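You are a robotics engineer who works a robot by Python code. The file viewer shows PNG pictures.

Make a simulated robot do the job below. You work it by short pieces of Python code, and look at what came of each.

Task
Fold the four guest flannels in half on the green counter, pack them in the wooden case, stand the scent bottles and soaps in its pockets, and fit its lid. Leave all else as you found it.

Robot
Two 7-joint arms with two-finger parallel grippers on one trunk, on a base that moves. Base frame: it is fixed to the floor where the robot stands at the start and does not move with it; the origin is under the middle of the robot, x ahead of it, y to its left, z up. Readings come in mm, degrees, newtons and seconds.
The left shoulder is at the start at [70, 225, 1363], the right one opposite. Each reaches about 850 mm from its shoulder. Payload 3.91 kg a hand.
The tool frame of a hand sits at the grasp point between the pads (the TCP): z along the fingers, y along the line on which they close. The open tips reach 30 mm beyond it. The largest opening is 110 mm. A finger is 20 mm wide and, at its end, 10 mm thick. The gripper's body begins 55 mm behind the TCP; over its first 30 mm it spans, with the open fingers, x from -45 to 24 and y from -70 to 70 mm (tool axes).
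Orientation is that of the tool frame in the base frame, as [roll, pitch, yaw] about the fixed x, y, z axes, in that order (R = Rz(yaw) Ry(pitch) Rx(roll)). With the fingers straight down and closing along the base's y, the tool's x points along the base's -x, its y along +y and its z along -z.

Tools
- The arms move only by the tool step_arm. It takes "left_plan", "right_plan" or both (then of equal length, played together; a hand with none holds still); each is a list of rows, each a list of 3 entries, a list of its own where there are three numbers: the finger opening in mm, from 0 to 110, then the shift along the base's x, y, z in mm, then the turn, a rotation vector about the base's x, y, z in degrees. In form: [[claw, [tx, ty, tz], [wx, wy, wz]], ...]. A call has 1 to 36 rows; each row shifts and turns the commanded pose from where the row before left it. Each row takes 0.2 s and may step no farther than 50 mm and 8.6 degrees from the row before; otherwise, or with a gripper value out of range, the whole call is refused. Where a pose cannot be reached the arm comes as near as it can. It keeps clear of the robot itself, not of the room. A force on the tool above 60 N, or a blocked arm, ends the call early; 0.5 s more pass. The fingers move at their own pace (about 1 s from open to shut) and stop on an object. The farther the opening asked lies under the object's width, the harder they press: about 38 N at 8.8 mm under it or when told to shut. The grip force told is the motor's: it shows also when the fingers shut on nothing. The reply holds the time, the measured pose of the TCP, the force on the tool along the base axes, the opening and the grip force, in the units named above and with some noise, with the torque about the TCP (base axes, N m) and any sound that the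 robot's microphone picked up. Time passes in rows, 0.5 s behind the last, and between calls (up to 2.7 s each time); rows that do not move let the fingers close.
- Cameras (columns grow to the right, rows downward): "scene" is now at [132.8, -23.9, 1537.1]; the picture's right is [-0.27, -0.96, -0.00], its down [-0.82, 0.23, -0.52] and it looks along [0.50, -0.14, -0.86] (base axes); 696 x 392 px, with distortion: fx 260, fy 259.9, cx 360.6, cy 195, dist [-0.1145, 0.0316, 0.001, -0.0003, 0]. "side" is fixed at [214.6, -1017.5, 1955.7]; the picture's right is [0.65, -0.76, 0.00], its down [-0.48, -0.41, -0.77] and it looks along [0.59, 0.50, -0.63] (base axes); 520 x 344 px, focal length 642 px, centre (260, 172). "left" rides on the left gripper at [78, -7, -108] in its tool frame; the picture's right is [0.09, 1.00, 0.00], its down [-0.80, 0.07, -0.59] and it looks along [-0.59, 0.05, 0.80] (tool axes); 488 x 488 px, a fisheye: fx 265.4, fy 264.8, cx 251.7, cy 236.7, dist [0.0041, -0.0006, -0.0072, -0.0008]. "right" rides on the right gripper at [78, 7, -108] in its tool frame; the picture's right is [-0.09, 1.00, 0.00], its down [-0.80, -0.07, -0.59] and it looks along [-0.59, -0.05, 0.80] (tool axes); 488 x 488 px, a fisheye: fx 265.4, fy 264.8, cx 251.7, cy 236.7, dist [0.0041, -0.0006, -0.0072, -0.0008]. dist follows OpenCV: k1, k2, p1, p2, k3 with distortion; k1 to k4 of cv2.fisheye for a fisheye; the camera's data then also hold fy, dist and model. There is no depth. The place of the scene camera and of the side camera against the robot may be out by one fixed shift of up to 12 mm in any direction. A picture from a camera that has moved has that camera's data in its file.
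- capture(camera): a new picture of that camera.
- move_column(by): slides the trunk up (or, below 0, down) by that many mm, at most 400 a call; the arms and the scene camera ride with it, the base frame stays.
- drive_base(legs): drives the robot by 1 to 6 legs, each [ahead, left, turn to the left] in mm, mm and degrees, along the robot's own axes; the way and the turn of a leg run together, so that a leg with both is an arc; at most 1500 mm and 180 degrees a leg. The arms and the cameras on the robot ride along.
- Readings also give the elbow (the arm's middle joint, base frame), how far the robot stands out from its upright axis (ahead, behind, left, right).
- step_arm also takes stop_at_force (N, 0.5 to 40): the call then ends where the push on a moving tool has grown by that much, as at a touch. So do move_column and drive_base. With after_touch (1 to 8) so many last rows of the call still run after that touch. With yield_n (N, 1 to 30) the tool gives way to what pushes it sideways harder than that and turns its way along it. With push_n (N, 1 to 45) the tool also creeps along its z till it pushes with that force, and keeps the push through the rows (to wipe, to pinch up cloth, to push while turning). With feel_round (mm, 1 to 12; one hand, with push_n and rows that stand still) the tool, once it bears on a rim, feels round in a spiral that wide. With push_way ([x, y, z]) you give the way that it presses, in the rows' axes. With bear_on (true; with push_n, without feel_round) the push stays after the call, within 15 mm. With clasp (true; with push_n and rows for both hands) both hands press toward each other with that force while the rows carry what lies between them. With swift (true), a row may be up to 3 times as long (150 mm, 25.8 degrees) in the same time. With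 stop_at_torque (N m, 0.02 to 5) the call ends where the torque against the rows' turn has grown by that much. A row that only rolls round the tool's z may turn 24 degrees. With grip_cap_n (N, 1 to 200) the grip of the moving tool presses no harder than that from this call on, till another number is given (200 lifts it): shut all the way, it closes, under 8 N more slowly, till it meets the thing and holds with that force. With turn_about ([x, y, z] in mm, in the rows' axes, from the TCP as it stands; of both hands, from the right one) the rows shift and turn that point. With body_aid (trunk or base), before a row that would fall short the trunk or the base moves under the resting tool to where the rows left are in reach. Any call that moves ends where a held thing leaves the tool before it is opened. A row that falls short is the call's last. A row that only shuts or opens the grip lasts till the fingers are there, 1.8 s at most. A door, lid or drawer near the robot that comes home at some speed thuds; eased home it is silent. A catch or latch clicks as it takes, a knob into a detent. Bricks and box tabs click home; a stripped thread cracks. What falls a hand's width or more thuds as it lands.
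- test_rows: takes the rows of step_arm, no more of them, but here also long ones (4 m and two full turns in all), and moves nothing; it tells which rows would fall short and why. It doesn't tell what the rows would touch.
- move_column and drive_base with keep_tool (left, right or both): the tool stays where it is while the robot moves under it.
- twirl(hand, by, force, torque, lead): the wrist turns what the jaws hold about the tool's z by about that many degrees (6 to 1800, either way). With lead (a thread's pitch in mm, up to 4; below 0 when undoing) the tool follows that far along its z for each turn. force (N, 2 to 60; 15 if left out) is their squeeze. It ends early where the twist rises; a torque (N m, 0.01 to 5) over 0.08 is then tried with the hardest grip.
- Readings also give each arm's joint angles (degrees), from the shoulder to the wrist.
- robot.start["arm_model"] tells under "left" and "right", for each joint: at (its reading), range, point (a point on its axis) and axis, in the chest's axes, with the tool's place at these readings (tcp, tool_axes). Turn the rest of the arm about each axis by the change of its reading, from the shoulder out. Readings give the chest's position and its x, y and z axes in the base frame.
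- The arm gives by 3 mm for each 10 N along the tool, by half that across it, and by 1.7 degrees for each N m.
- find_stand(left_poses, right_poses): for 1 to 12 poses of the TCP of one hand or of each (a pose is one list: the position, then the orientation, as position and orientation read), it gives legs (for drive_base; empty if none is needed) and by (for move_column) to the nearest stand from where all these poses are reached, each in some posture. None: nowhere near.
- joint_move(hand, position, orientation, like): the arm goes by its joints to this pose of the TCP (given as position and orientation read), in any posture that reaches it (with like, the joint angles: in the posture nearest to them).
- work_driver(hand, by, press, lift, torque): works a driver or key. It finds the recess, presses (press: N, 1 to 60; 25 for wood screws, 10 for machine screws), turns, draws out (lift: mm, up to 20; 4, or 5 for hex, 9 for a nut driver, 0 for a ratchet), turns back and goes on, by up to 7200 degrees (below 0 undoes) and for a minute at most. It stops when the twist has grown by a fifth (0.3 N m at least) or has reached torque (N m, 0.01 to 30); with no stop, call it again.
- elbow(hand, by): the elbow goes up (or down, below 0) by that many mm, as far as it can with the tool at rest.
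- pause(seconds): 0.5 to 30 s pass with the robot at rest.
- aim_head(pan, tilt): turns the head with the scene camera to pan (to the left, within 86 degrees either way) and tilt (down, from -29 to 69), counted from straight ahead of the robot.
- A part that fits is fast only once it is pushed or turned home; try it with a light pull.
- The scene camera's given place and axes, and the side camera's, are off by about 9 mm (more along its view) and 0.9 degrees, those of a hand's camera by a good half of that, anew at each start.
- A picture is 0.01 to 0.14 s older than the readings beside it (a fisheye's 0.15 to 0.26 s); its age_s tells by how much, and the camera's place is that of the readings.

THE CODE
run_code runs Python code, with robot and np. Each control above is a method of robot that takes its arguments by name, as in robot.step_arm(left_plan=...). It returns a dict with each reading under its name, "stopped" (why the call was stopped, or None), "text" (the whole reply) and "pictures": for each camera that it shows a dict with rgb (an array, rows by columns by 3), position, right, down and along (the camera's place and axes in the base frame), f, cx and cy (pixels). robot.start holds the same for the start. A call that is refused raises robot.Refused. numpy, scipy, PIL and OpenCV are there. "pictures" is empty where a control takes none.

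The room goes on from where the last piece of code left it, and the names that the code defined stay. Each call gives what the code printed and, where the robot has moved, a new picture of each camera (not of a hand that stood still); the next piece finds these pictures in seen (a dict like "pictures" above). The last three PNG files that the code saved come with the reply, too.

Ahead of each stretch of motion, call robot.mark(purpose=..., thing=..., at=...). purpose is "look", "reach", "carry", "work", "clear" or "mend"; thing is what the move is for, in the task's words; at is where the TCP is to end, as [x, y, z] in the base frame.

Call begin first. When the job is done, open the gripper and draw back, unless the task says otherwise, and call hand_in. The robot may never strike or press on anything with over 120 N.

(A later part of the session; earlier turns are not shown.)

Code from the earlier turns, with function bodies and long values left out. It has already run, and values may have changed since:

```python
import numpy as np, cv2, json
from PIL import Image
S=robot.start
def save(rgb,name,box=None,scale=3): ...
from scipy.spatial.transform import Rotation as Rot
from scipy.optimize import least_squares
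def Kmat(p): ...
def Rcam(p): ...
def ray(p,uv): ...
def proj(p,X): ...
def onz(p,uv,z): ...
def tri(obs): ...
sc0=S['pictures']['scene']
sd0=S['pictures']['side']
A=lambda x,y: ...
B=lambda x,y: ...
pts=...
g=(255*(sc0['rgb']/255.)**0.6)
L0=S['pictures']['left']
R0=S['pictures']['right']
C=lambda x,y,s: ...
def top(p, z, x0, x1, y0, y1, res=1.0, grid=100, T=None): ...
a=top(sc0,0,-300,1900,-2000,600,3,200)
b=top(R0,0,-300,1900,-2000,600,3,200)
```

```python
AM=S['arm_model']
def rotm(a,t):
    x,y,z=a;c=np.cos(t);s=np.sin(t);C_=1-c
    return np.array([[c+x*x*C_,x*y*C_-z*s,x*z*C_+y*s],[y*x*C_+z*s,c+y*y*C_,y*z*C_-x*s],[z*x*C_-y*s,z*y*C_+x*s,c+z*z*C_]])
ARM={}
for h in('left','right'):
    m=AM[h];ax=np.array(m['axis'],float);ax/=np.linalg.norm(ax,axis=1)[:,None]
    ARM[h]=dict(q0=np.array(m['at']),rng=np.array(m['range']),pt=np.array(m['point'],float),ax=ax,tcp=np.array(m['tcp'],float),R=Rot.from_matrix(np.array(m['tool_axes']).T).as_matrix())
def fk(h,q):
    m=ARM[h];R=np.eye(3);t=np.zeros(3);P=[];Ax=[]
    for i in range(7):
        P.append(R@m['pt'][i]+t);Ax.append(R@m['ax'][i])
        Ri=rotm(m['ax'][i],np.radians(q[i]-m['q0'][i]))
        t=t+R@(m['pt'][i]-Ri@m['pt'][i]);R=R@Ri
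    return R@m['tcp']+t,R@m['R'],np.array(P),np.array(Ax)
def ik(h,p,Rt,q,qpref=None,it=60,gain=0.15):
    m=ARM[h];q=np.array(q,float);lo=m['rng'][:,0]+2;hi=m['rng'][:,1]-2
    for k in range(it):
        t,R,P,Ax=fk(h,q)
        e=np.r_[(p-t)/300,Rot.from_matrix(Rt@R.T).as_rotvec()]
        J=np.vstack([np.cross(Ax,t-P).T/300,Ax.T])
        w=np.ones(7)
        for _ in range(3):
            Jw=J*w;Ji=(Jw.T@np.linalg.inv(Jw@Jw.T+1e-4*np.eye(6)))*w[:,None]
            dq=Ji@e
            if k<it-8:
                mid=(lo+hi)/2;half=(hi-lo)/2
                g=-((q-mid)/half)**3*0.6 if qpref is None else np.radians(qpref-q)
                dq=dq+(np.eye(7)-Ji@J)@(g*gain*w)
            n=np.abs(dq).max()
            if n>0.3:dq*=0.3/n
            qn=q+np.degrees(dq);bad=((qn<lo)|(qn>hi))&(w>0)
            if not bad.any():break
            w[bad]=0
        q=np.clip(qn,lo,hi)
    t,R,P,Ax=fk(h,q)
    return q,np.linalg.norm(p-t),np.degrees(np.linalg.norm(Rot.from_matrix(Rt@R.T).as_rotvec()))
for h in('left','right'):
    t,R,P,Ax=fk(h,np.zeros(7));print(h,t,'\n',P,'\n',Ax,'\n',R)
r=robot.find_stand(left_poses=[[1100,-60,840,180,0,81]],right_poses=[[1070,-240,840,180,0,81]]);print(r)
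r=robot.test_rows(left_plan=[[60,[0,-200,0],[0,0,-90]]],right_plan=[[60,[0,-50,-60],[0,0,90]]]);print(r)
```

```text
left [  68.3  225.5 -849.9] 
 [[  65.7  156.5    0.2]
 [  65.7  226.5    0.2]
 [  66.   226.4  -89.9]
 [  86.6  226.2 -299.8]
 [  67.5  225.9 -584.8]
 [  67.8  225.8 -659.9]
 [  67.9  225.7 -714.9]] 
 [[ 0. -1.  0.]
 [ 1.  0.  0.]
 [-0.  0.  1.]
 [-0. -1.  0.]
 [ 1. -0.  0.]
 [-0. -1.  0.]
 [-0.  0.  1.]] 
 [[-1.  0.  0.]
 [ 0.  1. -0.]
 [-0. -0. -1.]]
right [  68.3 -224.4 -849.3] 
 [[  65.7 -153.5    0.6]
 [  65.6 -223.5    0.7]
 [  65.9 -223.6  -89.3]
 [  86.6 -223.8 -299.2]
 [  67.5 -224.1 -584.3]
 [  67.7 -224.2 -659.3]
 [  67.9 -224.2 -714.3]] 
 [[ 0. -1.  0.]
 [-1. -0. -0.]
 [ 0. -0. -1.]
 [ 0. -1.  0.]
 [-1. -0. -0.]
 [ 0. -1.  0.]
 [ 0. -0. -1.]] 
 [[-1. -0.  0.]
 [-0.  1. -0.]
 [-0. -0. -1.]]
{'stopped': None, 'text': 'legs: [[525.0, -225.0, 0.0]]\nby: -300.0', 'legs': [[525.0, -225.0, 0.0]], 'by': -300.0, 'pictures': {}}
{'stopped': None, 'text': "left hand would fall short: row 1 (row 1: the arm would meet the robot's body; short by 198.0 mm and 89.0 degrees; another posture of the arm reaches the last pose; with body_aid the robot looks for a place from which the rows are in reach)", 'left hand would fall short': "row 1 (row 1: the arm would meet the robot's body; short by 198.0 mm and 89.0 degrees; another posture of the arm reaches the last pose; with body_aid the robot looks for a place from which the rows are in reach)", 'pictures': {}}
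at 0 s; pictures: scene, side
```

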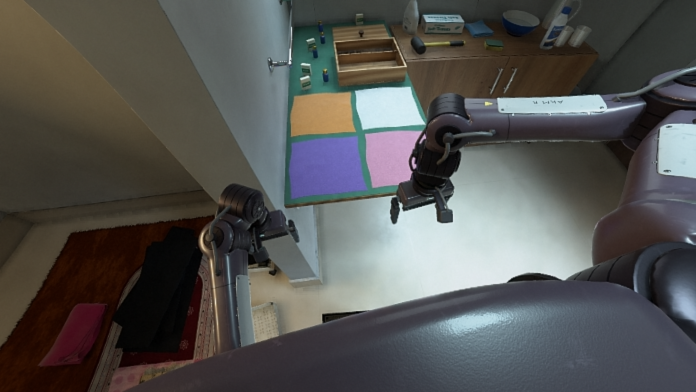

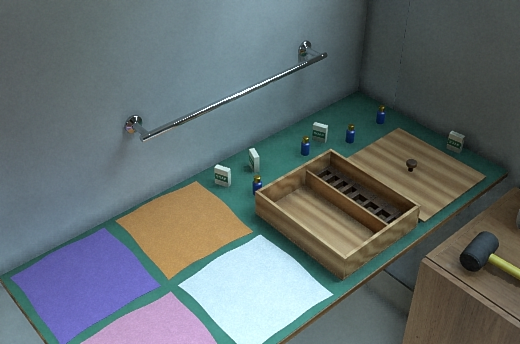

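```python
Rz=lambda d:rotm([0,0,1.],np.radians(d))
Rv=lambda v:Rot.from_rotvec(np.radians(v)).as_matrix()
ZC=808.
def tool(az,ru=0,rv=0):
    # az: azimuth of the camera side (tool x) in the counter frame; ru>0: fingers point to the wall; rv>0: fingers point to +u
    R=Rz(az)@np.diag([1.,-1,-1])
    return Rv([ru,0,0])@Rv([0,-rv,0])@R
def spheres(h,q,op=60):
    t,R,P,Ax=fk(h,q);out=[]
    for a,b,r,n in((P[1],P[3],55,5),(P[3],P[4],45,7),(P[4],P[5],50,3),(P[5],t-R[:,2]*110,42,3)):
        for s in np.linspace(0,1,n):out.append(np.r_[a+(b-a)*s,r])
    for x in(-28,7):
        for y in(-53,0,53):out.append(np.r_[t+R@[x,y,-75],22])
    out.append(np.r_[t+R@[80,0,-115],26]);out.append(np.r_[t+R@[50,0,-120],18])
    for s in(-1,1):
        for z in(-40,-10):out.append(np.r_[t+R@[0,s*(op/2+10),z],14])
    return np.array(out)
def segd(X,a,b):
    a=np.array(a,float);b=np.array(b,float);s=np.clip((X-a)@(b-a)/((b-a)@(b-a)),0,1)
    return np.linalg.norm(X-a-s[:,None]*(b-a),axis=1)
def boxd(X,lo,hi): return np.linalg.norm(np.maximum(np.maximum(np.array(lo)-X,X-np.array(hi)),0),axis=1)
def roomclear(W):
    X=W[:,:3];r=W[:,3]
    wall=(boxd(X,[-60,0,0],[1300,200,2500])-r).min()
    rail=min((segd(X,[380,-61,1055],[1010,-61,1055])-r-9).min(),(segd(X,[400,0,1055],[400,-61,1055])-r-12).min(),(segd(X,[990,0,1055],[990,-61,1055])-r-12).min())
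    back=(1265-X[:,0]-r).min()
    cnt=(boxd(X[:-4],[0,-560,780],[1260,0,ZC])-r[:-4]).min()
    return wall,rail,back,cnt
def selfclear(Wc):
    return (boxd(Wc[5:,:3],[-120,-130,-330],[140,130,250])-Wc[5:,3]).min()
def toW(st,Sp):
    W=Sp.copy();W[:,:3]=Sp[:,:3]@Rz(st[2]).T+[st[0],st[1],st[3]];return W
def toCh(st,p,R): return Rz(-st[2])@(np.array(p,float)-[st[0],st[1],st[3]]),Rz(-st[2])@R
SEED={'left':[[30,50,-60,90,-40,-50,0],[30,50,60,90,40,-50,0],[20,20,0,80,0,-90,0]],'right':[[30,50,-60,90,-40,-50,0],[30,50,60,90,40,-50,0],[20,20,0,80,0,-90,0]]}
def margin(h,q): m=ARM[h]['rng'];return np.minimum(q-m[:,0],m[:,1]-q)
def path(h,st,poses,q=None,it=25):
    out=[]
    for i,(p,R) in enumerate(poses):
        pc,Rc=toCh(st,p,R)
        if q is None:
            best=None
            for j7 in(-110,0,110):
                q1,e,a=ik(h,pc,Rc,np.r_[SEED[h][0][:6],j7],it=40)
                sc=e+a*5-margin(h,q1).min()*.1
                if best is None or sc<best[0]:best=(sc,q1,e,a)
            _,q,e,a=best
        else:q,e,a=ik(h,pc,Rc,q,it=it)
        out.append((q,e,a))
    return out
def evalpair(st,PL,PR,verbose=False,ql=None,qr=None):
    l=path('left',st,PL,ql);r=path('right',st,PR,qr);res=[]
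    for (a,ea,aa),(b,eb,ab) in zip(l,r):
        A_=spheres('left',a);B_=spheres('right',b)
        d=(np.linalg.norm(A_[:,None,:3]-B_[None,:,:3],axis=2)-A_[:,None,3]-B_[None,:,3]).min()
        rc=np.minimum(roomclear(toW(st,A_)),roomclear(toW(st,B_)))
        res.append([max(ea+5*aa,eb+5*ab),min(margin('left',a).min(),margin('right',b).min()),d,min(selfclear(A_),selfclear(B_)),*rc])
        if verbose:print(a.round(),b.round(),np.array(res[-1]).round())
    res=np.array(res);return np.r_[res[:,0].max(),res[:,1:].min(0)].round()
def foldposes(u0,v,az,ru):
    return [(np.array([u0+du,v,ZC+dz])-30*tool(az,ru,rv)[:,2],tool(az,ru,rv)) for du,dz,rv in((225,0,0),(120,100,15),(0,10,35))]
import time;t0=time.time()
for name,u0,vl,vr,ru in(('purple',20,-55,-240,20),('pink',25,-330,-515,0)):
  for st in([-220,-420,0,1250],[-220,-500,15,1250],[-150,-700,35,1250],[50,-760,60,1250]):
    for azl,azr in((90,-90),(-90,-90),(90,90)):
        print(name,st,azl,azr,evalpair(st,foldposes(u0,vl,azl,ru),foldposes(u0,vr,azr,ru)))
print(time.time()-t0)
```

```text
purple [-220, -420, 0, 1250] 90 -90 [ 45.   8.  82. -50. -23.  98. 945.  53.]
purple [-220, -420, 0, 1250] -90 -90 [ 30.   4.  22. -50.  17.  98. 945.  63.]
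purple [-220, -420, 0, 1250] 90 90 [ 45.   8.  19. -50. -23.  98. 945.  53.]
purple [-220, -500, 15, 1250] 90 -90 [  0.  10.  82. -11.  -5.  98. 945.  67.]
purple [-220, -500, 15, 1250] -90 -90 [  0.  10.  21. -11.  31.  98. 945.  74.]
purple [-220, -500, 15, 1250] 90 90 [  0.  14.  19. -11.  -5.  98. 945.  67.]
purple [-150, -700, 35, 1250] 90 -90 [ 55.   4.  66.  49.  -5.  98. 936.  67.]
purple [-150, -700, 35, 1250] -90 -90 [ 55.   4. -17.  34.  31.  98. 936.  67.]
purple [-150, -700, 35, 1250] 90 90 [ 70.   5.  19.  50.  -5.  98. 940.  55.]
purple [50, -760, 60, 1250] 90 -90 [153.   4.  72.  58.  -5.  98. 830.  67.]
purple [50, -760, 60, 1250] -90 -90 [153.   4.  22.  58.  31.  98. 830.  74.]
purple [50, -760, 60, 1250] 90 90 [128.   2.  19.  54.  -5.  98. 801.  47.]
pink [-220, -420, 0, 1250] 90 -90 [ 42.   2.   6. -50.   5. 201. 940.  70.]
pink [-220, -420, 0, 1250] -90 -90 [ 40.   2.   0. -50.   4. 204. 940.  68.]
pink [-220, -420, 0, 1250] 90 90 [ 42.   2.   4. -50.   5. 201. 940.  67.]
pink [-220, -500, 15, 1250] 90 -90 [ 71.   4.  75. -39. 105. 216. 940.  66.]
pink [-220, -500, 15, 1250] -90 -90 [ 71.   4.  37. -39.   6. 239. 940.  66.]
pink [-220, -500, 15, 1250] 90 90 [ 69.   5.  37. -36. 105. 216. 940.  61.]
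pink [-150, -700, 35, 1250] 90 -90 [130.   3.  11. -38. 224. 216. 892.  59.]
pink [-150, -700, 35, 1250] -90 -90 [130.   3.  24.  17. 156. 241. 892.  59.]
pink [-150, -700, 35, 1250] 90 90 [131.   4.   9. -38. 224. 216. 890.  56.]
pink [50, -760, 60, 1250] 90 -90 [306.   2.  85. -32. 224. 216. 792.  16.]
pink [50, -760, 60, 1250] -90 -90 [306.   2.  37. -32. 280. 241. 792.  16.]
pink [50, -760, 60, 1250] 90 90 [231.   5.  37.  22. 224. 216. 711.  74.]
1.8785579204559326
at 0 s; pictures: none, as the robot has not moved
```

```python
G7=np.radians(np.arange(-170,171,4.));G6=np.radians(np.arange(-114,114.1,3.))
def wrap(a):return (a+180)%360-180
Z0={h:fk(h,np.zeros(7)) for h in ARM}
def Rb(ax,t):
    return Rot.from_rotvec(np.outer(t,ax)).as_matrix()
def allik(h,p,Rt):
    t0,R0_,P,Ax=Z0[h];Sh=P[1]
    Rg=Rt@R0_.T  # total rotation
    s7=Rg.T@(Sh-p)+t0  # shoulder seen in the zero pose of the last link
    R7=Rb(Ax[6],G7);s6=(R7@(s7-P[6]))+P[6]
    R6=Rb(Ax[5],G6);s5=np.einsum('bij,aj->abi',R6,s6-P[5])+P[5]
    d=np.linalg.norm(s5-P[4],axis=2)
    q4=np.radians(np.arange(8,145,1.));s4=Rb(Ax[3],-q4)@(Sh-P[3])+P[3]
    D=np.linalg.norm(s4-P[4],axis=1);xs=(s4-P[4])@Ax[4]
    ok=(d<D[0])&(d>D[-1])
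    f=(s5-P[4])@Ax[4]-np.interp(d,D[::-1],xs[::-1])
    i,j=np.nonzero((f[:,:-1]*f[:,1:]<0)&ok[:,:-1]&ok[:,1:])
    if len(i)==0:return np.zeros((0,7))
    w=f[i,j]/(f[i,j]-f[i,j+1]);a6=G6[j]+w*(G6[1]-G6[0]);a7=G7[i]
    S5=s5[i,j]*(1-w[:,None])+s5[i,j+1]*w[:,None];dd=np.linalg.norm(S5-P[4],axis=1)
    a4=np.interp(dd,D[::-1],q4[::-1]);S4=Rb(Ax[3],-a4)@(Sh-P[3])+P[3]
    u=S5-P[4];v=S4-P[4];n=Ax[4];u=u-np.outer(u@n,n);v=v-np.outer(v@n,n)
    a5=np.arctan2(np.cross(u,v)@n,(u*v).sum(1))
    Rw=Rb(Ax[3],a4)@Rb(Ax[4],a5)@Rb(Ax[5],a6)@Rb(Ax[6],a7)
    Rs=Rg@Rw.transpose(0,2,1)
    import warnings
    with warnings.catch_warnings():
        warnings.simplefilter('ignore');e=Rot.from_matrix(Rs).as_euler('YXZ',degrees=True)
    sg=np.array([Ax[0][1],Ax[1][0],Ax[2][2]]).round()
    rest=np.degrees(np.c_[a4,a5,a6,a7])
    Q=np.vstack([np.c_[e*sg,rest],np.c_[wrap(np.c_[e[:,0]+180,180-e[:,1],e[:,2]+180]*sg),rest]])
    m=ARM[h]['rng'];return Q[((Q>m[:,0])&(Q<m[:,1])).all(1)]
def marg(h,Q):
    m=ARM[h]['rng'].copy();M=np.minimum(Q-m[:,0],m[:,1]-Q);M[...,3]=np.minimum(M[...,3],(Q[...,3]-8)*.6);M[...,5]=np.minimum(M[...,5],88-np.abs(Q[...,5]));return M.min(-1)
Q=allik('left',ARM['left']['tcp'],ARM['left']['R']);print(len(Q));print(max(np.linalg.norm(fk('left',q)[0]-ARM['left']['tcp']) for q in Q))
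for zc in(1250,1320,1390):
    print('chest',zc,'left hand; rows x, cols y',list(range(-300,701,100)))
    for x in range(650,149,-50):
        row=[]
        for y in range(-300,701,100):
            Q=allik('left',np.array([x,y,838.-zc]),tool(180))
            if len(Q):
                Q=Q.copy();Q[:,6]=0;row.append('%3d'%marg('left',Q).max())
            else:row.append('  .')
        print(x,' '.join(row))
```

```text
27
3.3874933415775215
chest 1250 left hand; rows x, cols y [-300, -200, -100, 0, 100, 200, 300, 400, 500, 600, 700]
650   .   .   .   .   9  10  10   8   .   .   .
600   .   .   .  10  22  22  21  18   8   .   .
550   .   .   2  18  22  24  23  22  20   8   .
500   .   .   6  23  24  22  23  23  22  15   .
450   .   .  12  24  22  21  20  20  22  22   8
400   .   .   9  13  23  20  23  18  20  21  13
350   . -10  10  16  17  19  20  19  22  24  22
300   . -13  12  22   3  18  19  26  38  42  24
250   . -14  10  22  15  10  12  20  32  42  37
200   . -15   8  20  11   4   6  15  28  38  40
150   . -15   4  12   7   0   2  11  25  32  40
chest 1320 left hand; rows x, cols y [-300, -200, -100, 0, 100, 200, 300, 400, 500, 600, 700]
650   .   .   .   .   .   9   6   .   .   .   .
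600   .   .   .   8  15  18  17  13   .   .   .
550   .   .   .  16  25  25  27  25  14   .   .
500   .   .   6  22  25  27  27  28  25  12   .
450   .   .  10  25  27  27  28  27  30  20   .
400   .   .  13  24  26  25  26  29  31  28  12
350   .   1  14  18  23  26  27  29  34  31  17
300   .   1   8  14  23  25  29  35  34  35  23
250   .   2  11  23  18  22  23  30  41  45  29
200   .   2  11  21   9  17  19  24  37  48  27
150   .   0   8  19  16  13  13  20  33  44  37
chest 1390 left hand; rows x, cols y [-300, -200, -100, 0, 100, 200, 300, 400, 500, 600, 700]
650   .   .   .   .   .   .   .   .   .   .   .
600   .   .   .   .   6  14  12   .   .   .   .
550   .   .   .  11  19  21  21  17   .   .   .
500   .   .   1  19  28  32  31  26  17   .   .
450   .   .   8  24  29  32  33  34  26  13   .
400   .   .  13  26  29  31  36  36  34  20   .
350   .   .  17  27  29  33  38  38  40  28   3
300   .   3  19  26  29  35  38  43  44  33  16
250   .   6  16  23  30  35  36  42  49  38  21
200   .   8  15  19  30  30  31  37  33  41  25
150   .   9  15  18  32  26  27  33  22  22  28
at 0 s; pictures: none, as the robot has not moved
```

```python
def bestq(h,st,p,R,n=6,free7=False):
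    pc,Rc=toCh(st,p,R);Q=allik(h,pc,Rc)
    if not len(Q):return None,-99
    M=marg(h,Q);o=np.argsort(-M)[:n*3:3];best=(None,-99)
    for k in o:
        Sp=spheres(h,Q[k]);c=min(min(roomclear(toW(st,Sp)))*.8,selfclear(Sp)*.8+10,M[k])
        if c>best[1]:best=(Q[k],c)
        if c>=M[k]:break
    return best
def pairscore(st,PL,PR,cut=-20,verbose=False):
    sc=99
    for (pl,Rl),(pr,Rr) in zip(PL,PR):
        a,sa=bestq('left',st,pl,Rl)
        if sa<cut:return sa
        b,sb=bestq('right',st,pr,Rr)
        if sb<cut:return sb
        A_=spheres('left',a);B_=spheres('right',b)
        d=(np.linalg.norm(A_[:,None,:3]-B_[None,:,:3],axis=2)-A_[:,None,3]-B_[None,:,3]).min()
        if verbose:print(a.round(),b.round(),round(sa),round(sb),round(d))
        sc=min(sc,sa,sb,d*.8+5)
    return sc
def standok(u,v,c=195):
    return boxd(np.array([[u,v,0]]),[0,-560,0],[1260,0,1])[0]>=c and boxd(np.array([[u,v,0]]),[-60,0,0],[1300,200,1])[0]>310 and u<555
def search(PL,PR,us,vs,hs,zs,top=6):
    res=[]
    for u in us:
        for v in vs:
            if not standok(u,v) :continue
            for hd in hs:
                for z in zs:
                    st=[u,v,hd,z]
                    if np.linalg.norm(toCh(st,*PL[0])[0]-[66,226,0])>850 or np.linalg.norm(toCh(st,*PR[0])[0]-[66,-224,0])>850:continue
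                    res.append((round(pairscore(st,PL,PR,0),1),st))
    res.sort(key=lambda x:-x[0]);return res[:top]
t0=time.time()
for name,u0,vl,vr,ru in(('purple',20,-55,-240,22),('pink',25,-330,-515,0)):
    print(name,search(foldposes(u0,vl,-90,ru),foldposes(u0,vr,-90,ru),[-200,-280],[-320,-400,-480,-560],[0,15,30],[1300,1380]),time.time()-t0)
for name,u0,vl,vr,ru in(('orange',300,-55,-240,28),('white',302,-330,-515,0)):
    print(name,search(foldposes(u0,vl,-90,ru),foldposes(u0,vr,-90,ru),[100,200,300,400],[-760],[30,45,60,75],[1250,1320]),time.time()-t0)
```

```text
purple [(np.float64(11.3), [-200, -560, 30, 1380]), (np.float64(7.9), [-280, -400, 15, 1380]), (np.float64(6.5), [-200, -560, 30, 1300]), (np.float64(6.1), [-280, -480, 15, 1380]), (np.float64(5.9), [-200, -560, 15, 1300]), (np.float64(5.6), [-280, -480, 30, 1300])] 0.3313019275665283
pink [(np.float64(14.0), [-280, -320, 0, 1380]), (np.float64(11.2), [-280, -480, 15, 1380]), (np.float64(8.9), [-280, -560, 0, 1380]), (np.float64(8.0), [-280, -560, 15, 1380]), (np.float64(3.5), [-280, -400, 0, 1380]), (np.float64(2.7), [-280, -320, 0, 1300])] 0.758242130279541
orange [(np.float64(-2.8), [400, -760, 60, 1250]), (-99, [100, -760, 30, 1250]), (-99, [100, -760, 45, 1250]), (-99, [200, -760, 30, 1250]), (-99, [200, -760, 30, 1320]), (-99, [200, -760, 45, 1250])] 0.8645527362823486
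white [(np.float64(-15.0), [100, -760, 30, 1320]), (np.float64(-19.5), [100, -760, 45, 1320]), (np.float64(-20.3), [200, -760, 30, 1320]), (np.float64(-23.4), [200, -760, 45, 1320]), (np.float64(-24.5), [300, -760, 30, 1320]), (np.float64(-24.8), [100, -760, 30, 1250])] 1.05196213722229
at 0 s; pictures: none, as the robot has not moved
```

```python
def T(**k):
    r=robot.test_rows(**k);return r['text']
for z in(-100,-200,-300):
  for y in(235,150):
    print(z,y,T(right_plan=[[20,[-50,0,z],[0,0,0]],[20,[0,y,0],[0,0,0]]]+[[20,[-30,0,0],[0,0,0]]]*10)[:330])
```

```text
-100 235 right hand would fall short: row 4, 5, 6, 7, 8, 9, 10, 11, 12 (row 4: joint 5, 7 at its end (1 is at the shoulder); short by 31.0 mm and 0.0 degrees; no clear posture reaches the last pose from here; it does with the base 0.0 mm ahead and 100.0 to the left; it does with the tool turned by [-11.0, 11.0, 0.0] degrees about the bas
-100 150 right hand would fall short: row 6, 7, 8, 9, 10, 11, 12 (row 6: joint 5, 7 at its end (1 is at the shoulder); short by 31.0 mm and 0.0 degrees; no clear posture reaches the last pose from here; it does with the base 71.0 mm ahead and 71.0 to the left; it does with the tool turned by [-11.0, 11.0, 0.0] degrees about the base axes
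-200 235 right hand would fall short: row 12 (row 12: the arm would meet the robot's body; short by 20.0 mm and 0.0 degrees; no clear posture reaches the last pose from here; it does with the base -71.0 mm ahead and 71.0 to the left; it does with the tool turned by [-11.0, 11.0, 0.0] degrees about the base axes; with body_aid the robot l
-200 150 right hand would fall short: row 12 (row 12: the arm would meet the robot's body; short by 16.0 mm and 0.0 degrees; no clear posture reaches the last pose from here; it does with the base 71.0 mm ahead and 71.0 to the left; it does with the tool turned by [-11.0, 11.0, 0.0] degrees about the base axes; with body_aid the robot lo
-300 235 right hand would fall short: row 12 (row 12: the arm would meet the robot's body; short by 25.0 mm and 0.0 degrees; no clear posture reaches the last pose from here; it does with the base -71.0 mm ahead and 71.0 to the left; it does with the tool turned by [-11.0, 11.0, 0.0] degrees about the base axes; with body_aid the robot l
-300 150 right hand would fall short: row 12 (row 12: the arm would meet the robot's body; short by 24.0 mm and 0.0 degrees; no clear posture reaches the last pose from here; it does with the base 71.0 mm ahead and 71.0 to the left; it does with the tool turned by [-11.0, 11.0, 0.0] degrees about the base axes; with body_aid the robot lo
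at 0 s; pictures: scene, side
```

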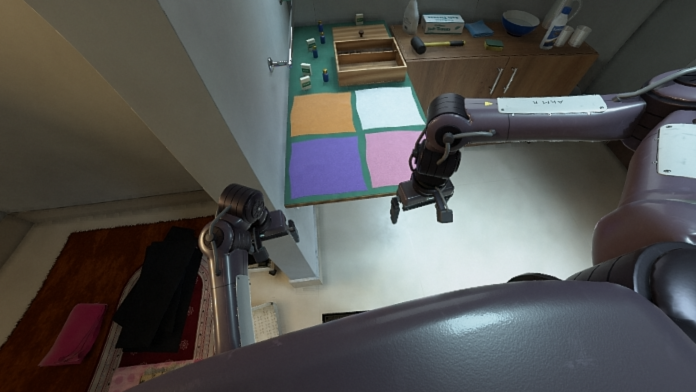

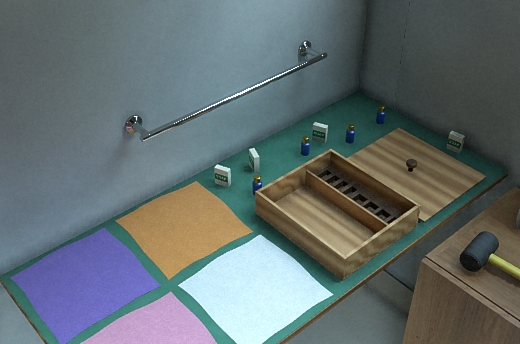

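```python
def selfclear(Wc):
    X=Wc[5:,:3];r=Wc[5:,3]
    return min((boxd(X,[-150,-130,-170],[140,130,250])-r).min(),(boxd(X,[-220,-90,-1200],[-65,90,0])-r).min())
def standok(u,v,hd,c=60):
    cs=np.array([[x,y,0] for x in(-220,-140,-60) for y in(-100,0,100)])@Rz(hd).T+[u,v,0]
    sh=np.array([[66,y,0] for y in(-226,226)])@Rz(hd).T+[u,v,0]
    return boxd(cs,[0,-560,0],[1260,0,1]).min()>=c and boxd(np.array([[u,v,0]]),[-60,0,0],[1300,200,1])[0]>320 and u<545 and boxd(sh,[-60,0,0],[1300,200,1]).min()>120
def search(PL,PR,us,vs,hs,zs,top=6):
    res=[]
    for u in us:
        for v in vs:
            for hd in hs:
                if not standok(u,v,hd) :continue
                for z in zs:
                    st=[int(u),int(v),int(hd),int(z)]
                    if max(np.linalg.norm(toCh(st,*a)[0]-[66,226,0]) for a in PL)>850 or max(np.linalg.norm(toCh(st,*a)[0]-[66,-224,0]) for a in PR)>850:continue
                    res.append((round(float(pairscore(st,PL,PR,0)),1),st))
    res.sort(key=lambda x:-x[0]);return res[:top]
def foldposes(u0,v,az,ru,rve=25):
    return [(np.array([u0+du,v,ZC+dz])-30*tool(az,ru,rv)[:,2],tool(az,ru,rv)) for du,dz,rv in((225,0,0),(120,100,rve/2),(0,10,rve))]
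t0=time.time()
for name,u0,vl,vr,ru in(('purple',20,-55,-240,22),('pink',25,-330,-515,0),('orange',300,-55,-240,28),('white',302,-330,-515,0)):
  for azl,azr in((-90,-90),(90,-90)):
    print(name,azl,search(foldposes(u0,vl,azl,ru),foldposes(u0,vr,azr,ru),np.arange(-350,400,60),np.arange(-330,-900,-60),[0,15,30,45,60],[1320,1390],4),round(time.time()-t0))
```

```text
purple -90 [(18.8, [-110, -450, 15, 1390]), (16.6, [-170, -510, 30, 1390]), (16.4, [-170, -510, 15, 1390]), (16.4, [-110, -510, 30, 1390])] 2
purple 90 [(4.0, [-110, -510, 0, 1320]), (3.9, [-170, -450, 0, 1390]), (3.9, [-170, -570, 15, 1320]), (3.9, [-110, -570, 15, 1320])] 4
pink -90 [(23.6, [-230, -390, 0, 1390]), (22.9, [-290, -390, 0, 1320]), (22.2, [-230, -510, 15, 1390]), (22.0, [-170, -390, 0, 1390])] 8
pink 90 [(23.6, [-230, -390, 0, 1390]), (22.9, [-290, -390, 0, 1320]), (22.2, [-230, -330, 0, 1390]), (22.2, [-230, -510, 15, 1390])] 12
orange -90 [(6.0, [250, -690, 60, 1320]), (5.8, [250, -630, 60, 1390]), (3.6, [190, -690, 45, 1320]), (2.5, [250, -630, 60, 1320])] 12
orange 90 [(-12.5, [370, -810, 60, 1320]), (-12.8, [250, -690, 60, 1320]), (-12.8, [310, -750, 60, 1320]), (-12.8, [370, -750, 60, 1390])] 13
white -90 [(17.4, [10, -630, 15, 1390]), (17.2, [-50, -450, 0, 1320]), (16.3, [-50, -390, 0, 1320]), (13.6, [-50, -450, 0, 1390])] 14
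white 90 [(17.4, [10, -630, 15, 1390]), (17.2, [-50, -450, 0, 1320]), (16.3, [-50, -390, 0, 1320]), (13.6, [-50, -450, 0, 1390])] 15
at 0 s; pictures: none, as the robot has not moved
```

```python
from scipy.optimize import differential_evolution
def foldposes(u0,v,az,ru,rve=25,rue=None):
    rue=ru if rue is None else rue
    out=[]
    for du,dz,f in((225,0,0),(120,100,.5),(0,10,1)):
        R=tool(az,ru+(rue-ru)*f,rve*f);out.append((np.array([u0+du,v,ZC+dz])-30*R[:,2],R))
    return out
def optim(fun,bounds,n=2500,seed=0,x0=None):
    rs=np.random.RandomState(seed);b=np.array(bounds,float);best=[]
    X=b[:,0]+rs.rand(n//2,len(b))*(b[:,1]-b[:,0])
    if x0 is not None:X[0]=x0
    sc=np.array([fun(x) for x in X]);o=np.argsort(-sc)[:4]
    for k in o:
        x,s=X[k],sc[k]
        for i in range(n//8):
            y=np.clip(x+rs.randn(len(b))*(b[:,1]-b[:,0])*.06*rs.rand(),b[:,0],b[:,1]);t=fun(y)
            if t>s:x,s=y,t
        best.append((round(float(s),1),x.round()))
    return sorted(best,key=lambda a:-a[0])
def f_or(x,u0=300,verbose=False):
    if not standok(*x[:3]):return -200
    return pairscore(x[:4],foldposes(u0,-60,x[4],x[6],20),foldposes(u0,-238,x[5],x[7],20),-10,verbose)
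t0=time.time()
b=optim(f_or,[(-100,400),(-800,-330),(0,75),(1230,1420),(-105,-75),(-105,-75),(15,35),(15,35)],n=2400)
print(*b,sep='\n');f_or(b[0][1],verbose=True);print(time.time()-t0)
```

```text
(14.2, array([  -8., -545.,   20., 1276., -102.,  -95.,   32.,   29.]))
(12.1, array([ 110., -654.,   46., 1253., -105.,  -87.,   34.,   23.]))
(11.1, array([ -11., -525.,   19., 1288.,  -91.,  -83.,   30.,   23.]))
(9.4, array([ -32., -502.,   24., 1246.,  -93.,  -99.,   28.,   25.]))
[ 54.  11. -47.  34. -37. -73. 118.] [  74.   -2. -112.   42.  -37.   14.   78.] 15 20 25
[ 104.   30. -134.   91.  -66.  -20. -154.] [ 78.  10. -96.  85. -51. -23.  94.] 13 33 17
[-16.   6.  -3. 111.  39. -59.  18.] [ 48.   5. -92.  89. -34. -61.  74.] 29 27 11
10.465753555297852
at 0 s; pictures: none, as the robot has not moved
```

```python
def Rof(o):return Rot.from_euler('xyz',o,degrees=True).as_matrix()
def pose(r,h):return np.array(r[h+'_position'],float),Rof(r[h+'_orientation'])
ims=[]
for h in('left','right'):
    p,R=pose(S,h);pic=S['pictures'][h]
    print(h,R.T@(pic['position']-p),(Rcam(pic)@R).round(4).tolist())
    pts_=np.array([[x,y,z] for y in(-55,55) for x in(10,-10) for z in(30,0)])
    uv=proj(pic,p+pts_@R.T);print(uv)
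    row=[]
    for x0 in(110,310):
        im=(255*(pic['rgb']/255.)**.6).astype(np.uint8)[170:280,x0:x0+80];s=8
        im=cv2.resize(im,None,fx=s,fy=s,interpolation=cv2.INTER_CUBIC)
        for a in uv:cv2.circle(im,(int((a[0]-x0+.5)*s),int((a[1]-170+.5)*s)),4,(255,0,0),1)
        row.append(im)
    Image.fromarray(np.hstack(row)).save(h+'.png')
```

```text
left [  77.6   -6.7 -107.9] [[0.0861, 0.9963, 0.0013], [-0.801, 0.07, -0.5946], [-0.5924, 0.0502, 0.8041]]
[[160.7 183.9]
 [143.7 209.9]
 [163.5 212.6]
 [149.  241.5]
 [343.4 198.1]
 [359.4 225.7]
 [335.4 225.1]
 [348.3 255.1]]
right [  77.5    6.5 -108. ] [[-0.0886, 0.9961, -0.0001], [-0.8012, -0.0714, -0.5942], [-0.5918, -0.0525, 0.8043]]
[[160.9 198.2]
 [145.1 225.7]
 [169.  225.1]
 [156.1 255.1]
 [343.7 183.7]
 [360.8 209.6]
 [340.8 212.4]
 [355.5 241.3]]
at 0 s; pictures: left.png, right.png
```

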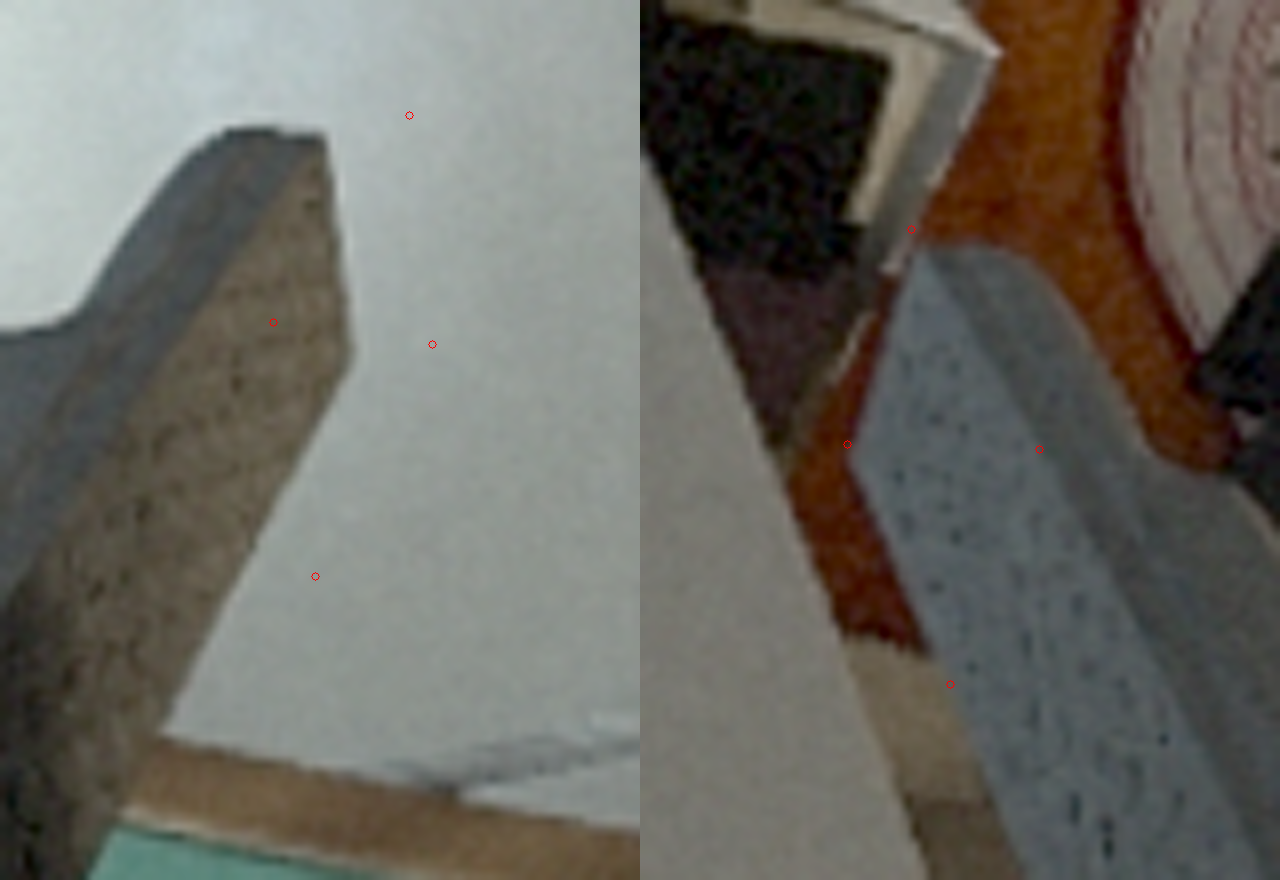

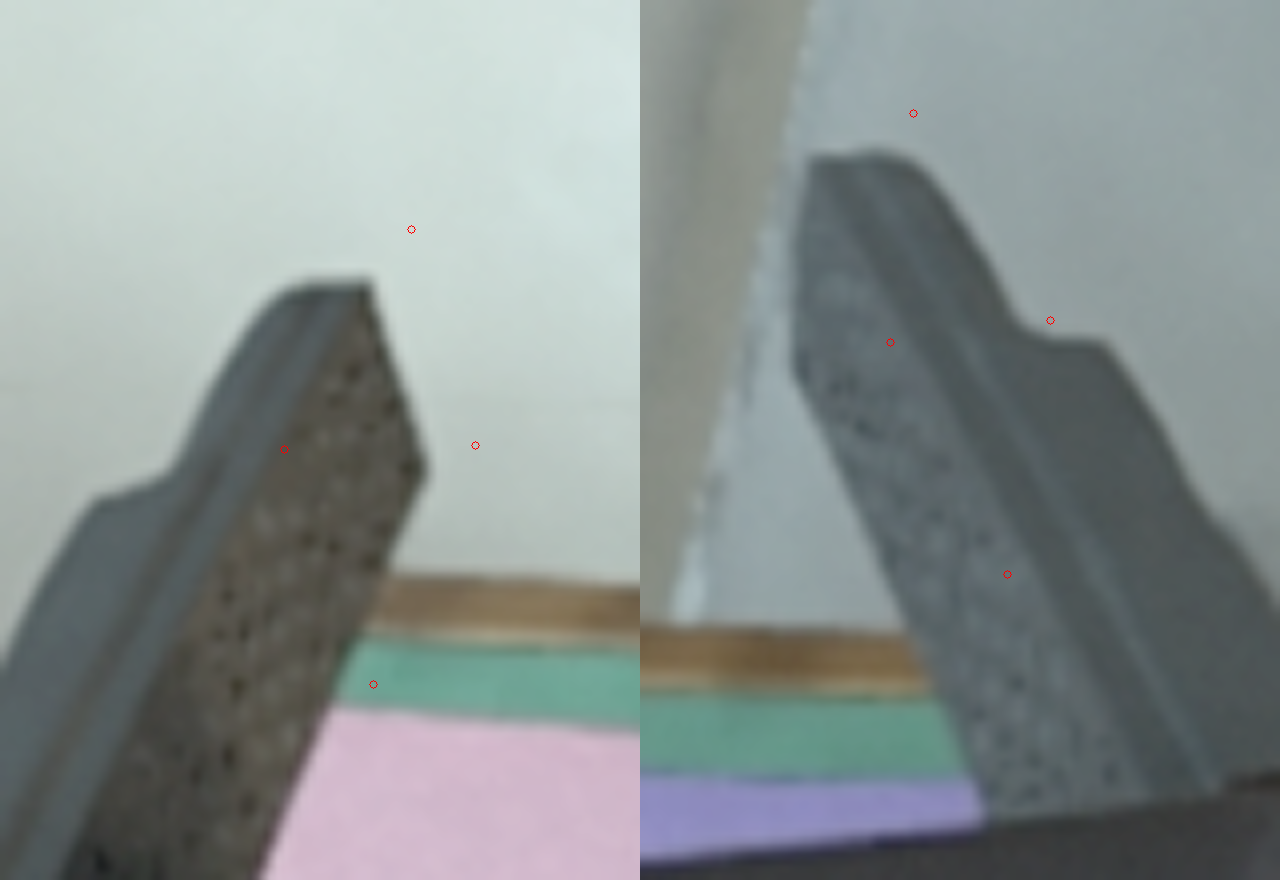

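```python
TIPS={'left':[([10,-55,30],(150.25,186.25)),([-10,-55,30],(153.75,214.25)),([10,55,30],(344.0,200.5)),([-10,55,30],(335.5,227.0))],
'right':[([10,-55,30],(155.9,204.25)),([-10,-55,30],(163.0,229.25)),([10,55,30],(330.5,189.1)),([-10,55,30],(328.4,216.0))]}
CAL={k:np.zeros(6) for k in('left','right','scene','side')}  # shift (mm) and turn (deg) in the camera's own axes
def fix(p,c):
    q=dict(p);R=Rcam(p);U,_,Vt=np.linalg.svd(R);R=U@Vt
    q['position']=p['position']+R.T@c[:3];R2=(R.T@Rv(c[3:])).T
    q['right'],q['down'],q['along']=R2;return q
NOM={}
for h in('left','right'):
    p,R=pose(S,h);pic=S['pictures'][h];n={k:v for k,v in pic.items() if k!='rgb'}
    n['position']=R.T@(pic['position']-p);n['right'],n['down'],n['along']=Rcam(pic)@R;NOM[h]=n
    X=np.array([a for a,b in TIPS[h]],float);U=np.array([b for a,b in TIPS[h]])
    f=lambda c:np.r_[((proj(fix(n,c),X)-U)/.5).ravel(),c[:3]/3.5,c[3:]/.35]
    s=least_squares(f,np.zeros(6));CAL[h]=s.x;print(h,s.x.round(2).tolist(),s.fun[:8]*.5,fix(n,s.x)['position'])
def f2(x,verbose=False):
    if not standok(*x[:3]):return -200
    st=[x[0],x[1],x[2],1363]
    return pairscore(st,foldposes(20,-58,-90,x[3],20)+foldposes(25,-330,90,0,20),foldposes(20,-238,-90,x[3],20)+foldposes(25,-513,-90,0,20),-10,verbose)
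b=optim(f2,[(-300,-50),(-600,-330),(-5,35),(10,28)],n=800)
print(*b,sep='\n');f2(b[0][1],True)
```

```text
left [2.81, -2.84, 8.81, -0.23, 0.06, 0.08] [ 0.1 -1.   0.3  1.  -0.2 -0.9 -0.3  1. ] [ 74.9  -3.7 -99.1]
right [5.51, -2.15, -7.01, 0.06, 0.2, 0.22] [-0.5 -0.4  0.5  0.1  0.  -0.2  0.1  0.4] [  82.9   12.5 -112.4]
(15.7, array([-232., -549.,   24.,   25.]))
(15.2, array([-212., -545.,   28.,   24.]))
(14.2, array([-238., -546.,   24.,   21.]))
(14.0, array([-229., -548.,   20.,   28.]))
[ 40.   6. -34.  35.   0. -68.  90.] [  65.   -3. -114.   40.  -33.    7.   74.] 16 19 22
[  89.   38. -125.   89.  -57.  -27. -154.] [ 54.   9. -83.  82. -51. -42.  74.] 17 32 21
[-22.  13.   2. 102.   6. -52.  62.] [ 25.   2. -89.  78.   9. -63.  22.] 36 25 21
[ 40.  -5. -35.  38. -51. -66. -34.] [  72.   29. -115.   78.  -54.   -9.   74.] 18 30 86
[  83.   23. -114.   99.  -58.  -18.   50.] [  90.   27. -125.  116.  -61.  -24.  110.] 26 22 83
[  45.   46. -102.  112.  -27.  -51.   10.] [-35.  -4. -42. 107.  68. -44. -98.] 32 16 85
at 0 s; pictures: none, as the robot has not moved
```

```python
from scipy.spatial.transform import Slerp
def interp(poses,step=40,ang=8):
    out=[poses[0]]
    for (p,R),(p2,R2) in zip(poses[:-1],poses[1:]):
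        w=Rot.from_matrix(R2@R.T).as_rotvec();n=max(1,int(np.ceil(max(np.linalg.norm(p2-p)/step,np.degrees(np.linalg.norm(w))/ang))))
        for k in range(1,n+1):out.append((p+(p2-p)*k/n,Rot.from_rotvec(w*k/n).as_matrix()@R))
    return out
def dp(h,st,poses,q0=None,jump=28,verbose=True,step=40):
    W=interp(poses,step);Qs=[];Ms=[]
    for p,R in W:
        Q=allik(h,*toCh(st,p,R))
        if not len(Q):
            if verbose:print('no ik at',p)
            return None,-99
        M=marg(h,Q)
        for k in range(len(Q)):
            if M[k]>0:
                Sp=spheres(h,Q[k]);M[k]=min(M[k],min(roomclear(toW(st,Sp)))*.8,selfclear(Sp)*.8+10)
        Qs.append(Q);Ms.append(M)
    pen=lambda M:np.exp(-np.clip(M,-30,60)/8)*300
    c=pen(Ms[0])+(0 if q0 is None else ((Qs[0]-q0)**2).sum(1)*.05);bk=[]
    for i in range(1,len(W)):
        D=np.abs(Qs[i][:,None]-Qs[i-1][None]);t=(D**2).sum(2)*.05+(D.max(2)>jump)*1e4+c[None]
        bk.append(t.argmin(1));c=t.min(1)+pen(Ms[i])
    k=c.argmin();idx=[k]
    for b_ in bk[::-1]:k=b_[k];idx.append(k)
    idx=idx[::-1];Q=np.array([Qs[i][k] for i,k in enumerate(idx)]);M=np.array([Ms[i][k] for i,k in enumerate(idx)])
    if verbose:
        for i in range(0,len(W),2):print(W[i][0].round(),Q[i].round(),M[i].round())
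        print('cost',c.min().round(),'min',M.min().round())
    return Q,M.min()
stA=[-220,-510,16,1363]
Ql,_=dp('left',stA,foldposes(25,-330,-90,0,25)+foldposes(20,-58,-90,24,25))
Qr,_=dp('right',stA,foldposes(25,-513,-90,0,25)+foldposes(20,-238,-90,24,25))
```

```text
[ 250. -330.  838.] [ 30.   0. -28.  54. -56. -74. 154.] 14.0
[ 194. -330.  888.] [ 14.   1. -18.  82. -74. -85. 166.] 3.0
[ 139. -330.  937.] [ -8.   4. -20. 112. -28. -91. 122.] -3.0
[  75. -330.  891.] [-20.  20. -33. 118.   7. -73. 106.] 15.0
[  12. -330.  845.] [-37.  19. -30. 117.  19. -51.  90.] 27.0
[  64. -272.  843.] [-29.   5. -20. 111.  24. -61.  70.] 27.0
[ 116. -215.  841.] [-14.   0. -16. 100.  40. -67.  50.] 21.0
[ 167. -157.  839.] [  2.  -3. -13.  83.  54. -68.  34.] 20.0
[219. -99. 836.] [ 18.  -1. -12.  62.  54. -67.  34.] 21.0
[217. -70. 860.] [ 19.   0. -11.  64.  59. -67.  26.] 21.0
[161. -70. 910.] [  6.   4. -12.  90.  69. -71.  14.] 15.0
[102. -70. 912.] [-12.   3.  -2. 107.  47. -67.  26.] 21.0
[ 39. -69. 866.] [-30.   5.   7. 111.  10. -53.  58.] 28.0
cost 2355.0 min -3.0
[ 250. -513.  838.] [  72.   25. -116.   78.  -54.   -9.   70.] 30.0
[ 194. -513.  888.] [  80.   28. -120.  100.  -56.  -21.   86.] 27.0
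[ 139. -513.  937.] [  87.   25. -123.  117.  -63.  -29.  106.] 21.0
[  75. -513.  891.] [  77.   12. -129.  116.  -67.  -45.  122.] 17.0
[  12. -513.  845.] [  67.   -8. -140.  107.  -76.  -52.  146.] 7.0
[  64. -455.  843.] [  61.   14. -120.  103.  -58.  -55.  102.] 26.0
[ 116. -396.  841.] [  60.   16. -110.   93.  -48.  -44.   82.] 36.0
[ 167. -338.  839.] [  58.   12. -103.   78.  -44.  -30.   70.] 35.0
[ 219. -279.  836.] [  59.    2. -100.   56.  -42.  -13.   62.] 25.0
[ 217. -250.  860.] [ 57.   1. -92.  56. -44. -17.  58.] 24.0
[ 161. -250.  910.] [ 54.   6. -87.  77. -48. -38.  66.] 29.0
[ 102. -250.  912.] [ 46.   5. -88.  86. -44. -54.  66.] 28.0
[  39. -249.  866.] [  41.    1. -101.   84.  -21.  -64.   58.] 24.0
cost 915.0 min 7.0
at 0 s; pictures: none, as the robot has not moved
```

```python
for pl in([[60,[0,-200,0],[0,0,0]]],[[60,[0,0,0],[0,0,-100]]],[[60,[0,0,0],[0,0,75]]],[[60,[100,-70,-40],[0,0,75]]],[[60,[100,-70,-40],[0,0,-105]]],[[60,[0,-20,0],[0,0,0]]]*10,[[60,[100,-70,-100],[0,0,75]],[60,[-110,30,100],[0,0,0]],[60,[-110,30,-100],[0,0,0]]]):
    print(pl[:3],T(left_plan=pl)[:400])
```

```text
[[60, [0, -200, 0], [0, 0, 0]]] left hand would fall short: row 1 (row 1: the arm would meet the robot's body; short by 69.0 mm and 0.0 degrees; another posture of the arm reaches the last pose; with body_aid the robot looks for a place from which the rows are in reach)
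[[60, [0, 0, 0], [0, 0, -100]]] left hand would fall short: row 1 (row 1: the arm would meet the robot's body; short by 0.0 mm and 100.0 degrees; another posture of the arm reaches the last pose; with body_aid the robot looks for a place from which the rows are in reach)
[[60, [0, 0, 0], [0, 0, 75]]] every row is in reach
[[60, [100, -70, -40], [0, 0, 75]]] every row is in reach
[[60, [100, -70, -40], [0, 0, -105]]] left hand would fall short: row 1 (row 1: the arm would meet the robot's body; short by 128.0 mm and 105.0 degrees; another posture of the arm reaches the last pose; with body_aid the robot looks for a place from which the rows are in reach)
[[60, [0, -20, 0], [0, 0, 0]], [60, [0, -20, 0], [0, 0, 0]], [60, [0, -20, 0], [0, 0, 0]]] left hand would fall short: row 7, 10 (row 7: the arm would meet the robot's body; short by 9.0 mm and 0.0 degrees; another posture of the arm reaches the last pose; with body_aid the robot looks for a place from which the rows are in reach)
[[60, [100, -70, -100], [0, 0, 75]], [60, [-110, 30, 100], [0, 0, 0]], [60, [-110, 30, -100], [0, 0, 0]]] every row is in reach
at 0 s; pictures: scene, side
```

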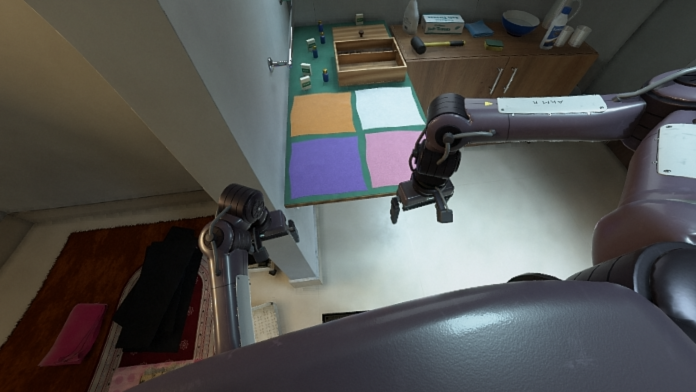

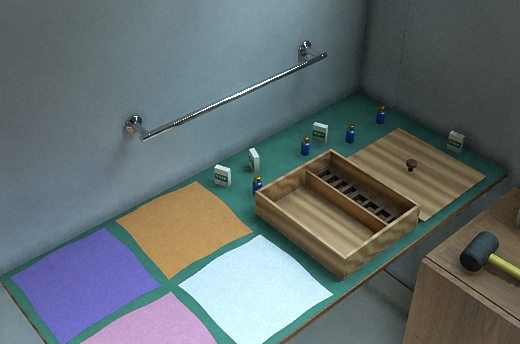

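```python
from scipy.interpolate import CubicSpline,PchipInterpolator
CF=dict(o=np.array([592.,103.,0]),a=-8.7)
def c2b(p,R=None):
    M=Rz(CF['a']);q=np.array(p,float)@M.T+CF['o'];return q if R is None else (q,M@R)
def b2c(p,R=None):
    M=Rz(CF['a']);q=(np.array(p,float)-CF['o'])@M;return q if R is None else (q,M.T@R)
last=S
def curve(W):
    # W: list of (p,R,claw); a smooth curve over s in 0..1, evenly spaced between the waypoints
    s=np.linspace(0,1,len(W));return s
def mkrows(plans,vmax=42,wmax=7.5,nmin=1,ease=True,tail=0):
    # plans: {hand:[(p,R,claw),...]} with the start first; all hands pass their k-th waypoints together
    n=len(next(iter(plans.values())));seg=np.zeros(n-1)
    for W in plans.values():
        for i in range(n-1):
            seg[i]=max(seg[i],np.linalg.norm(W[i+1][0]-W[i][0])/vmax,np.degrees(Rot.from_matrix(W[i+1][1]@W[i][1].T).magnitude())/wmax,.05)
    s=np.r_[0,np.cumsum(seg)];N=max(nmin,int(np.ceil(s[-1]*(1.15 if ease else 1))))
    F={}
    for h,W in plans.items():
        F[h]=(PchipInterpolator(s,np.array([w[0] for w in W])),Slerp(s,Rot.from_matrix([w[1] for w in W])),np.array([w[2] for w in W],float))
    while True:
        v=np.ones(N)
        if ease and N>=4:v[0]=v[-1]=.5
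        if ease and N>=8:v[0]=v[-1]=.35;v[1]=v[-2]=.75
        t=np.clip(np.r_[0,np.cumsum(v)]/v.sum()*s[-1],0,s[-1]);out={};ok=True
        for h,(fp,fr,cl) in F.items():
            P=fp(t);R=fr(t);D=np.diff(P,axis=0);Wv=(R[1:]*R[:-1].inv()).as_rotvec(degrees=True);c=np.interp(t[1:],s,cl)
            if np.linalg.norm(D,axis=1).max()>49 or np.linalg.norm(Wv,axis=1).max()>8.5:ok=False
            out[h+'_plan']=[[round(float(c[i]),1),D[i].round(3).tolist(),Wv[i].round(4).tolist()] for i in range(N)]+[[round(float(c[-1]),1),[0,0,0],[0,0,0]]]*tail
        if ok:return out
        N+=1
def tip(u,v,dz,R,claw): return (np.array([u,v,ZC+dz])-30*R[:,2]+[0,0,10*abs(R[2,0])],R,claw)
def asif(st,W):
    # counter-frame waypoints as they would lie for a robot at stand st, moved onto the robot as it stands now
    x,y,hd=last['robot x, y, heading'];dz=last['chest position'][2]-st[3]
    return [(Rz(hd)@Rz(-st[2])@(p-[st[0],st[1],0])+[x,y,dz],Rz(hd-st[2])@R,c) for p,R,c in W]
def testW(WL,WR):
    pl={}
    if WL:pl['left']=[pose(last,'left')+(60,)]+WL
    if WR:pl['right']=[pose(last,'right')+(60,)]+WR
    n=len(next(iter(pl.values())));out={}
    for h,W in pl.items():
        out[h+'_plan']=[[60,(b[0]-a[0]).round(2).tolist(),Rot.from_matrix(b[1]@a[1].T).as_rotvec(degrees=True).round(2).tolist()] for a,b in zip(W[:-1],W[1:])]
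    return T(**out)
def foldW(u0,v,az,ru,rve=25):
    return [tip(u0+du,v,dz,tool(az,ru,rve*f),50) for du,dz,f in((225,50,0),(225,0,0),(195,65,.1),(120,105,.45),(45,70,.8),(0,12,1),(0,70,1))]
for st in([-220,-510,16,1363],[-220,-560,16,1363],[-230,-550,24,1363],[-200,-560,10,1363],[-170,-520,15,1363],[-170,-600,20,1363]):
    WL=foldW(25,-330,-90,0)+foldW(20,-58,-90,24);WR=foldW(25,-513,-90,0)+foldW(20,-240,-90,24)
    print(st,testW(asif(st,WL),asif(st,WR))[:520])
```

```text
[-220, -510, 16, 1363] right hand would fall short: row 7, 8 (row 7: the arm would meet the robot's body; short by 7.0 mm and 0.0 degrees; the last pose is in reach with the trunk moved by -450.0 mm; with body_aid the robot looks for a place from which the rows are in reach)
[-220, -560, 16, 1363] right hand would fall short: row 7, 9, 13 (row 7: the arm would meet the robot's body; short by 10.0 mm and 0.0 degrees; no clear posture reaches the last pose from here; it does with the base 0.0 mm ahead and 100.0 to the left; it does with the tool turned by [23.0, 10.0, 17.0] degrees about the base axes; with body_aid the robot looks for a place from which the rows are in reach)
[-230, -550, 24, 1363] left hand would fall short: row 1 (row 1: the arm would meet the robot's body; short by 29.0 mm and 11.0 degrees; another posture of the arm reaches the last pose; with body_aid the robot looks for a place from which the rows are in reach)
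right hand would fall short: row 7 (row 7: the arm would meet the robot's body; short by 5.0 mm and 0.0 degrees; the last pose is in reach with the trunk moved by 50.0 mm; with body_aid the robot looks for a place from which the rows are in reach)
[-200, -560, 10, 1363] right hand would fall short: row 7, 8, 9, 10, 12, 13, 14 (row 7: the arm would meet the robot's body; short by 30.0 mm and 0.0 degrees; no clear posture reaches the last pose from here; it does with the base -71.0 mm ahead and 71.0 to the left and the trunk moved by -300.0; it does with the tool turned by [26.0, -10.0, 12.0] degrees about the base axes; with body_aid the robot looks for a place from which the rows are in reach)
[-170, -520, 15, 1363] right hand would fall short: row 5, 6, 7, 8, 13 (row 5: the arm would meet the robot's body; short by 10.0 mm and 1.0 degrees; no clear posture reaches the last pose from here; it does with the base 0.0 mm ahead and 100.0 to the left; it does with the tool turned by [23.0, 10.0, 17.0] degrees about the base axes; with body_aid the robot looks for a place from which the rows are in reach)
[-170, -600, 20, 1363] right hand would fall short: row 6, 7, 9, 12, 13, 14 (row 6: the arm would meet the robot's body; short by 34.0 mm and 2.0 degrees; no clear posture reaches the last pose from here; it does with the base -71.0 mm ahead and 71.0 to the left and the trunk moved by -300.0; with body_aid the robot looks for a place from which the rows are in reach)
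at 0 s; pictures: scene, side
```

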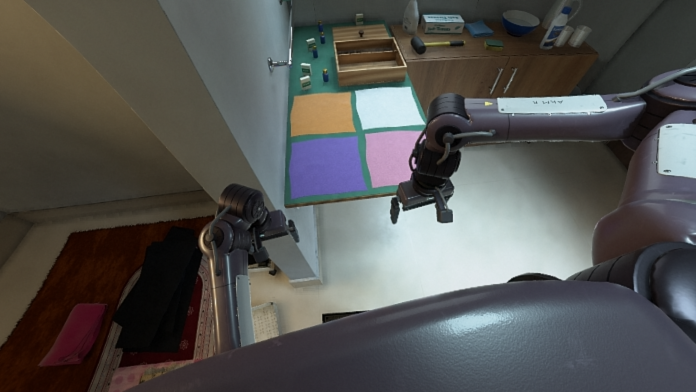

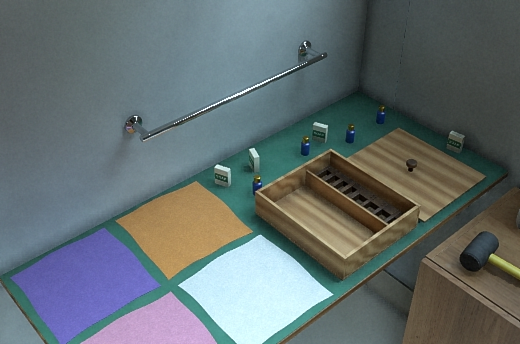

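```python
for st in([-250,-480,12,1363],[-250,-510,16,1363],[-240,-470,16,1363],[-230,-450,12,1363],[-260,-450,8,1363],[-220,-470,16,1363]):
    WL=foldW(25,-330,-90,0)+foldW(20,-58,-90,24);WR=foldW(25,-513,-90,0)+foldW(20,-240,-90,24)
    print(st,testW(asif(st,WL),asif(st,WR))[:420])
```

```text
[-250, -480, 12, 1363] every row is in reach
[-250, -510, 16, 1363] left hand would fall short: row 1 (row 1: the arm would meet the robot's body; short by 6.0 mm and 3.0 degrees; another posture of the arm reaches the last pose; with body_aid the robot looks for a place from which the rows are in reach)
[-240, -470, 16, 1363] left hand would fall short: row 1, 2, 3 (row 1: the arm would meet the robot's body; short by 21.0 mm and 9.0 degrees; another posture of the arm reaches the last pose; with body_aid the robot looks for a place from which the rows are in reach)
[-230, -450, 12, 1363] every row is in reach
[-260, -450, 8, 1363] every row is in reach
[-220, -470, 16, 1363] left hand would fall short: row 1 (row 1: the arm would meet the robot's body; short by 4.0 mm and 2.0 degrees; another posture of the arm reaches the last pose; with body_aid the robot looks for a place from which the rows are in reach)
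right hand would fall short: row 7, 8, 9, 10, 11, 12, 13 (row 7: the arm would meet the robot's body; short by 4.0 mm and 0.0 degrees; the last pose is in reach with the trunk moved
at 0 s; pictures: scene, side
```

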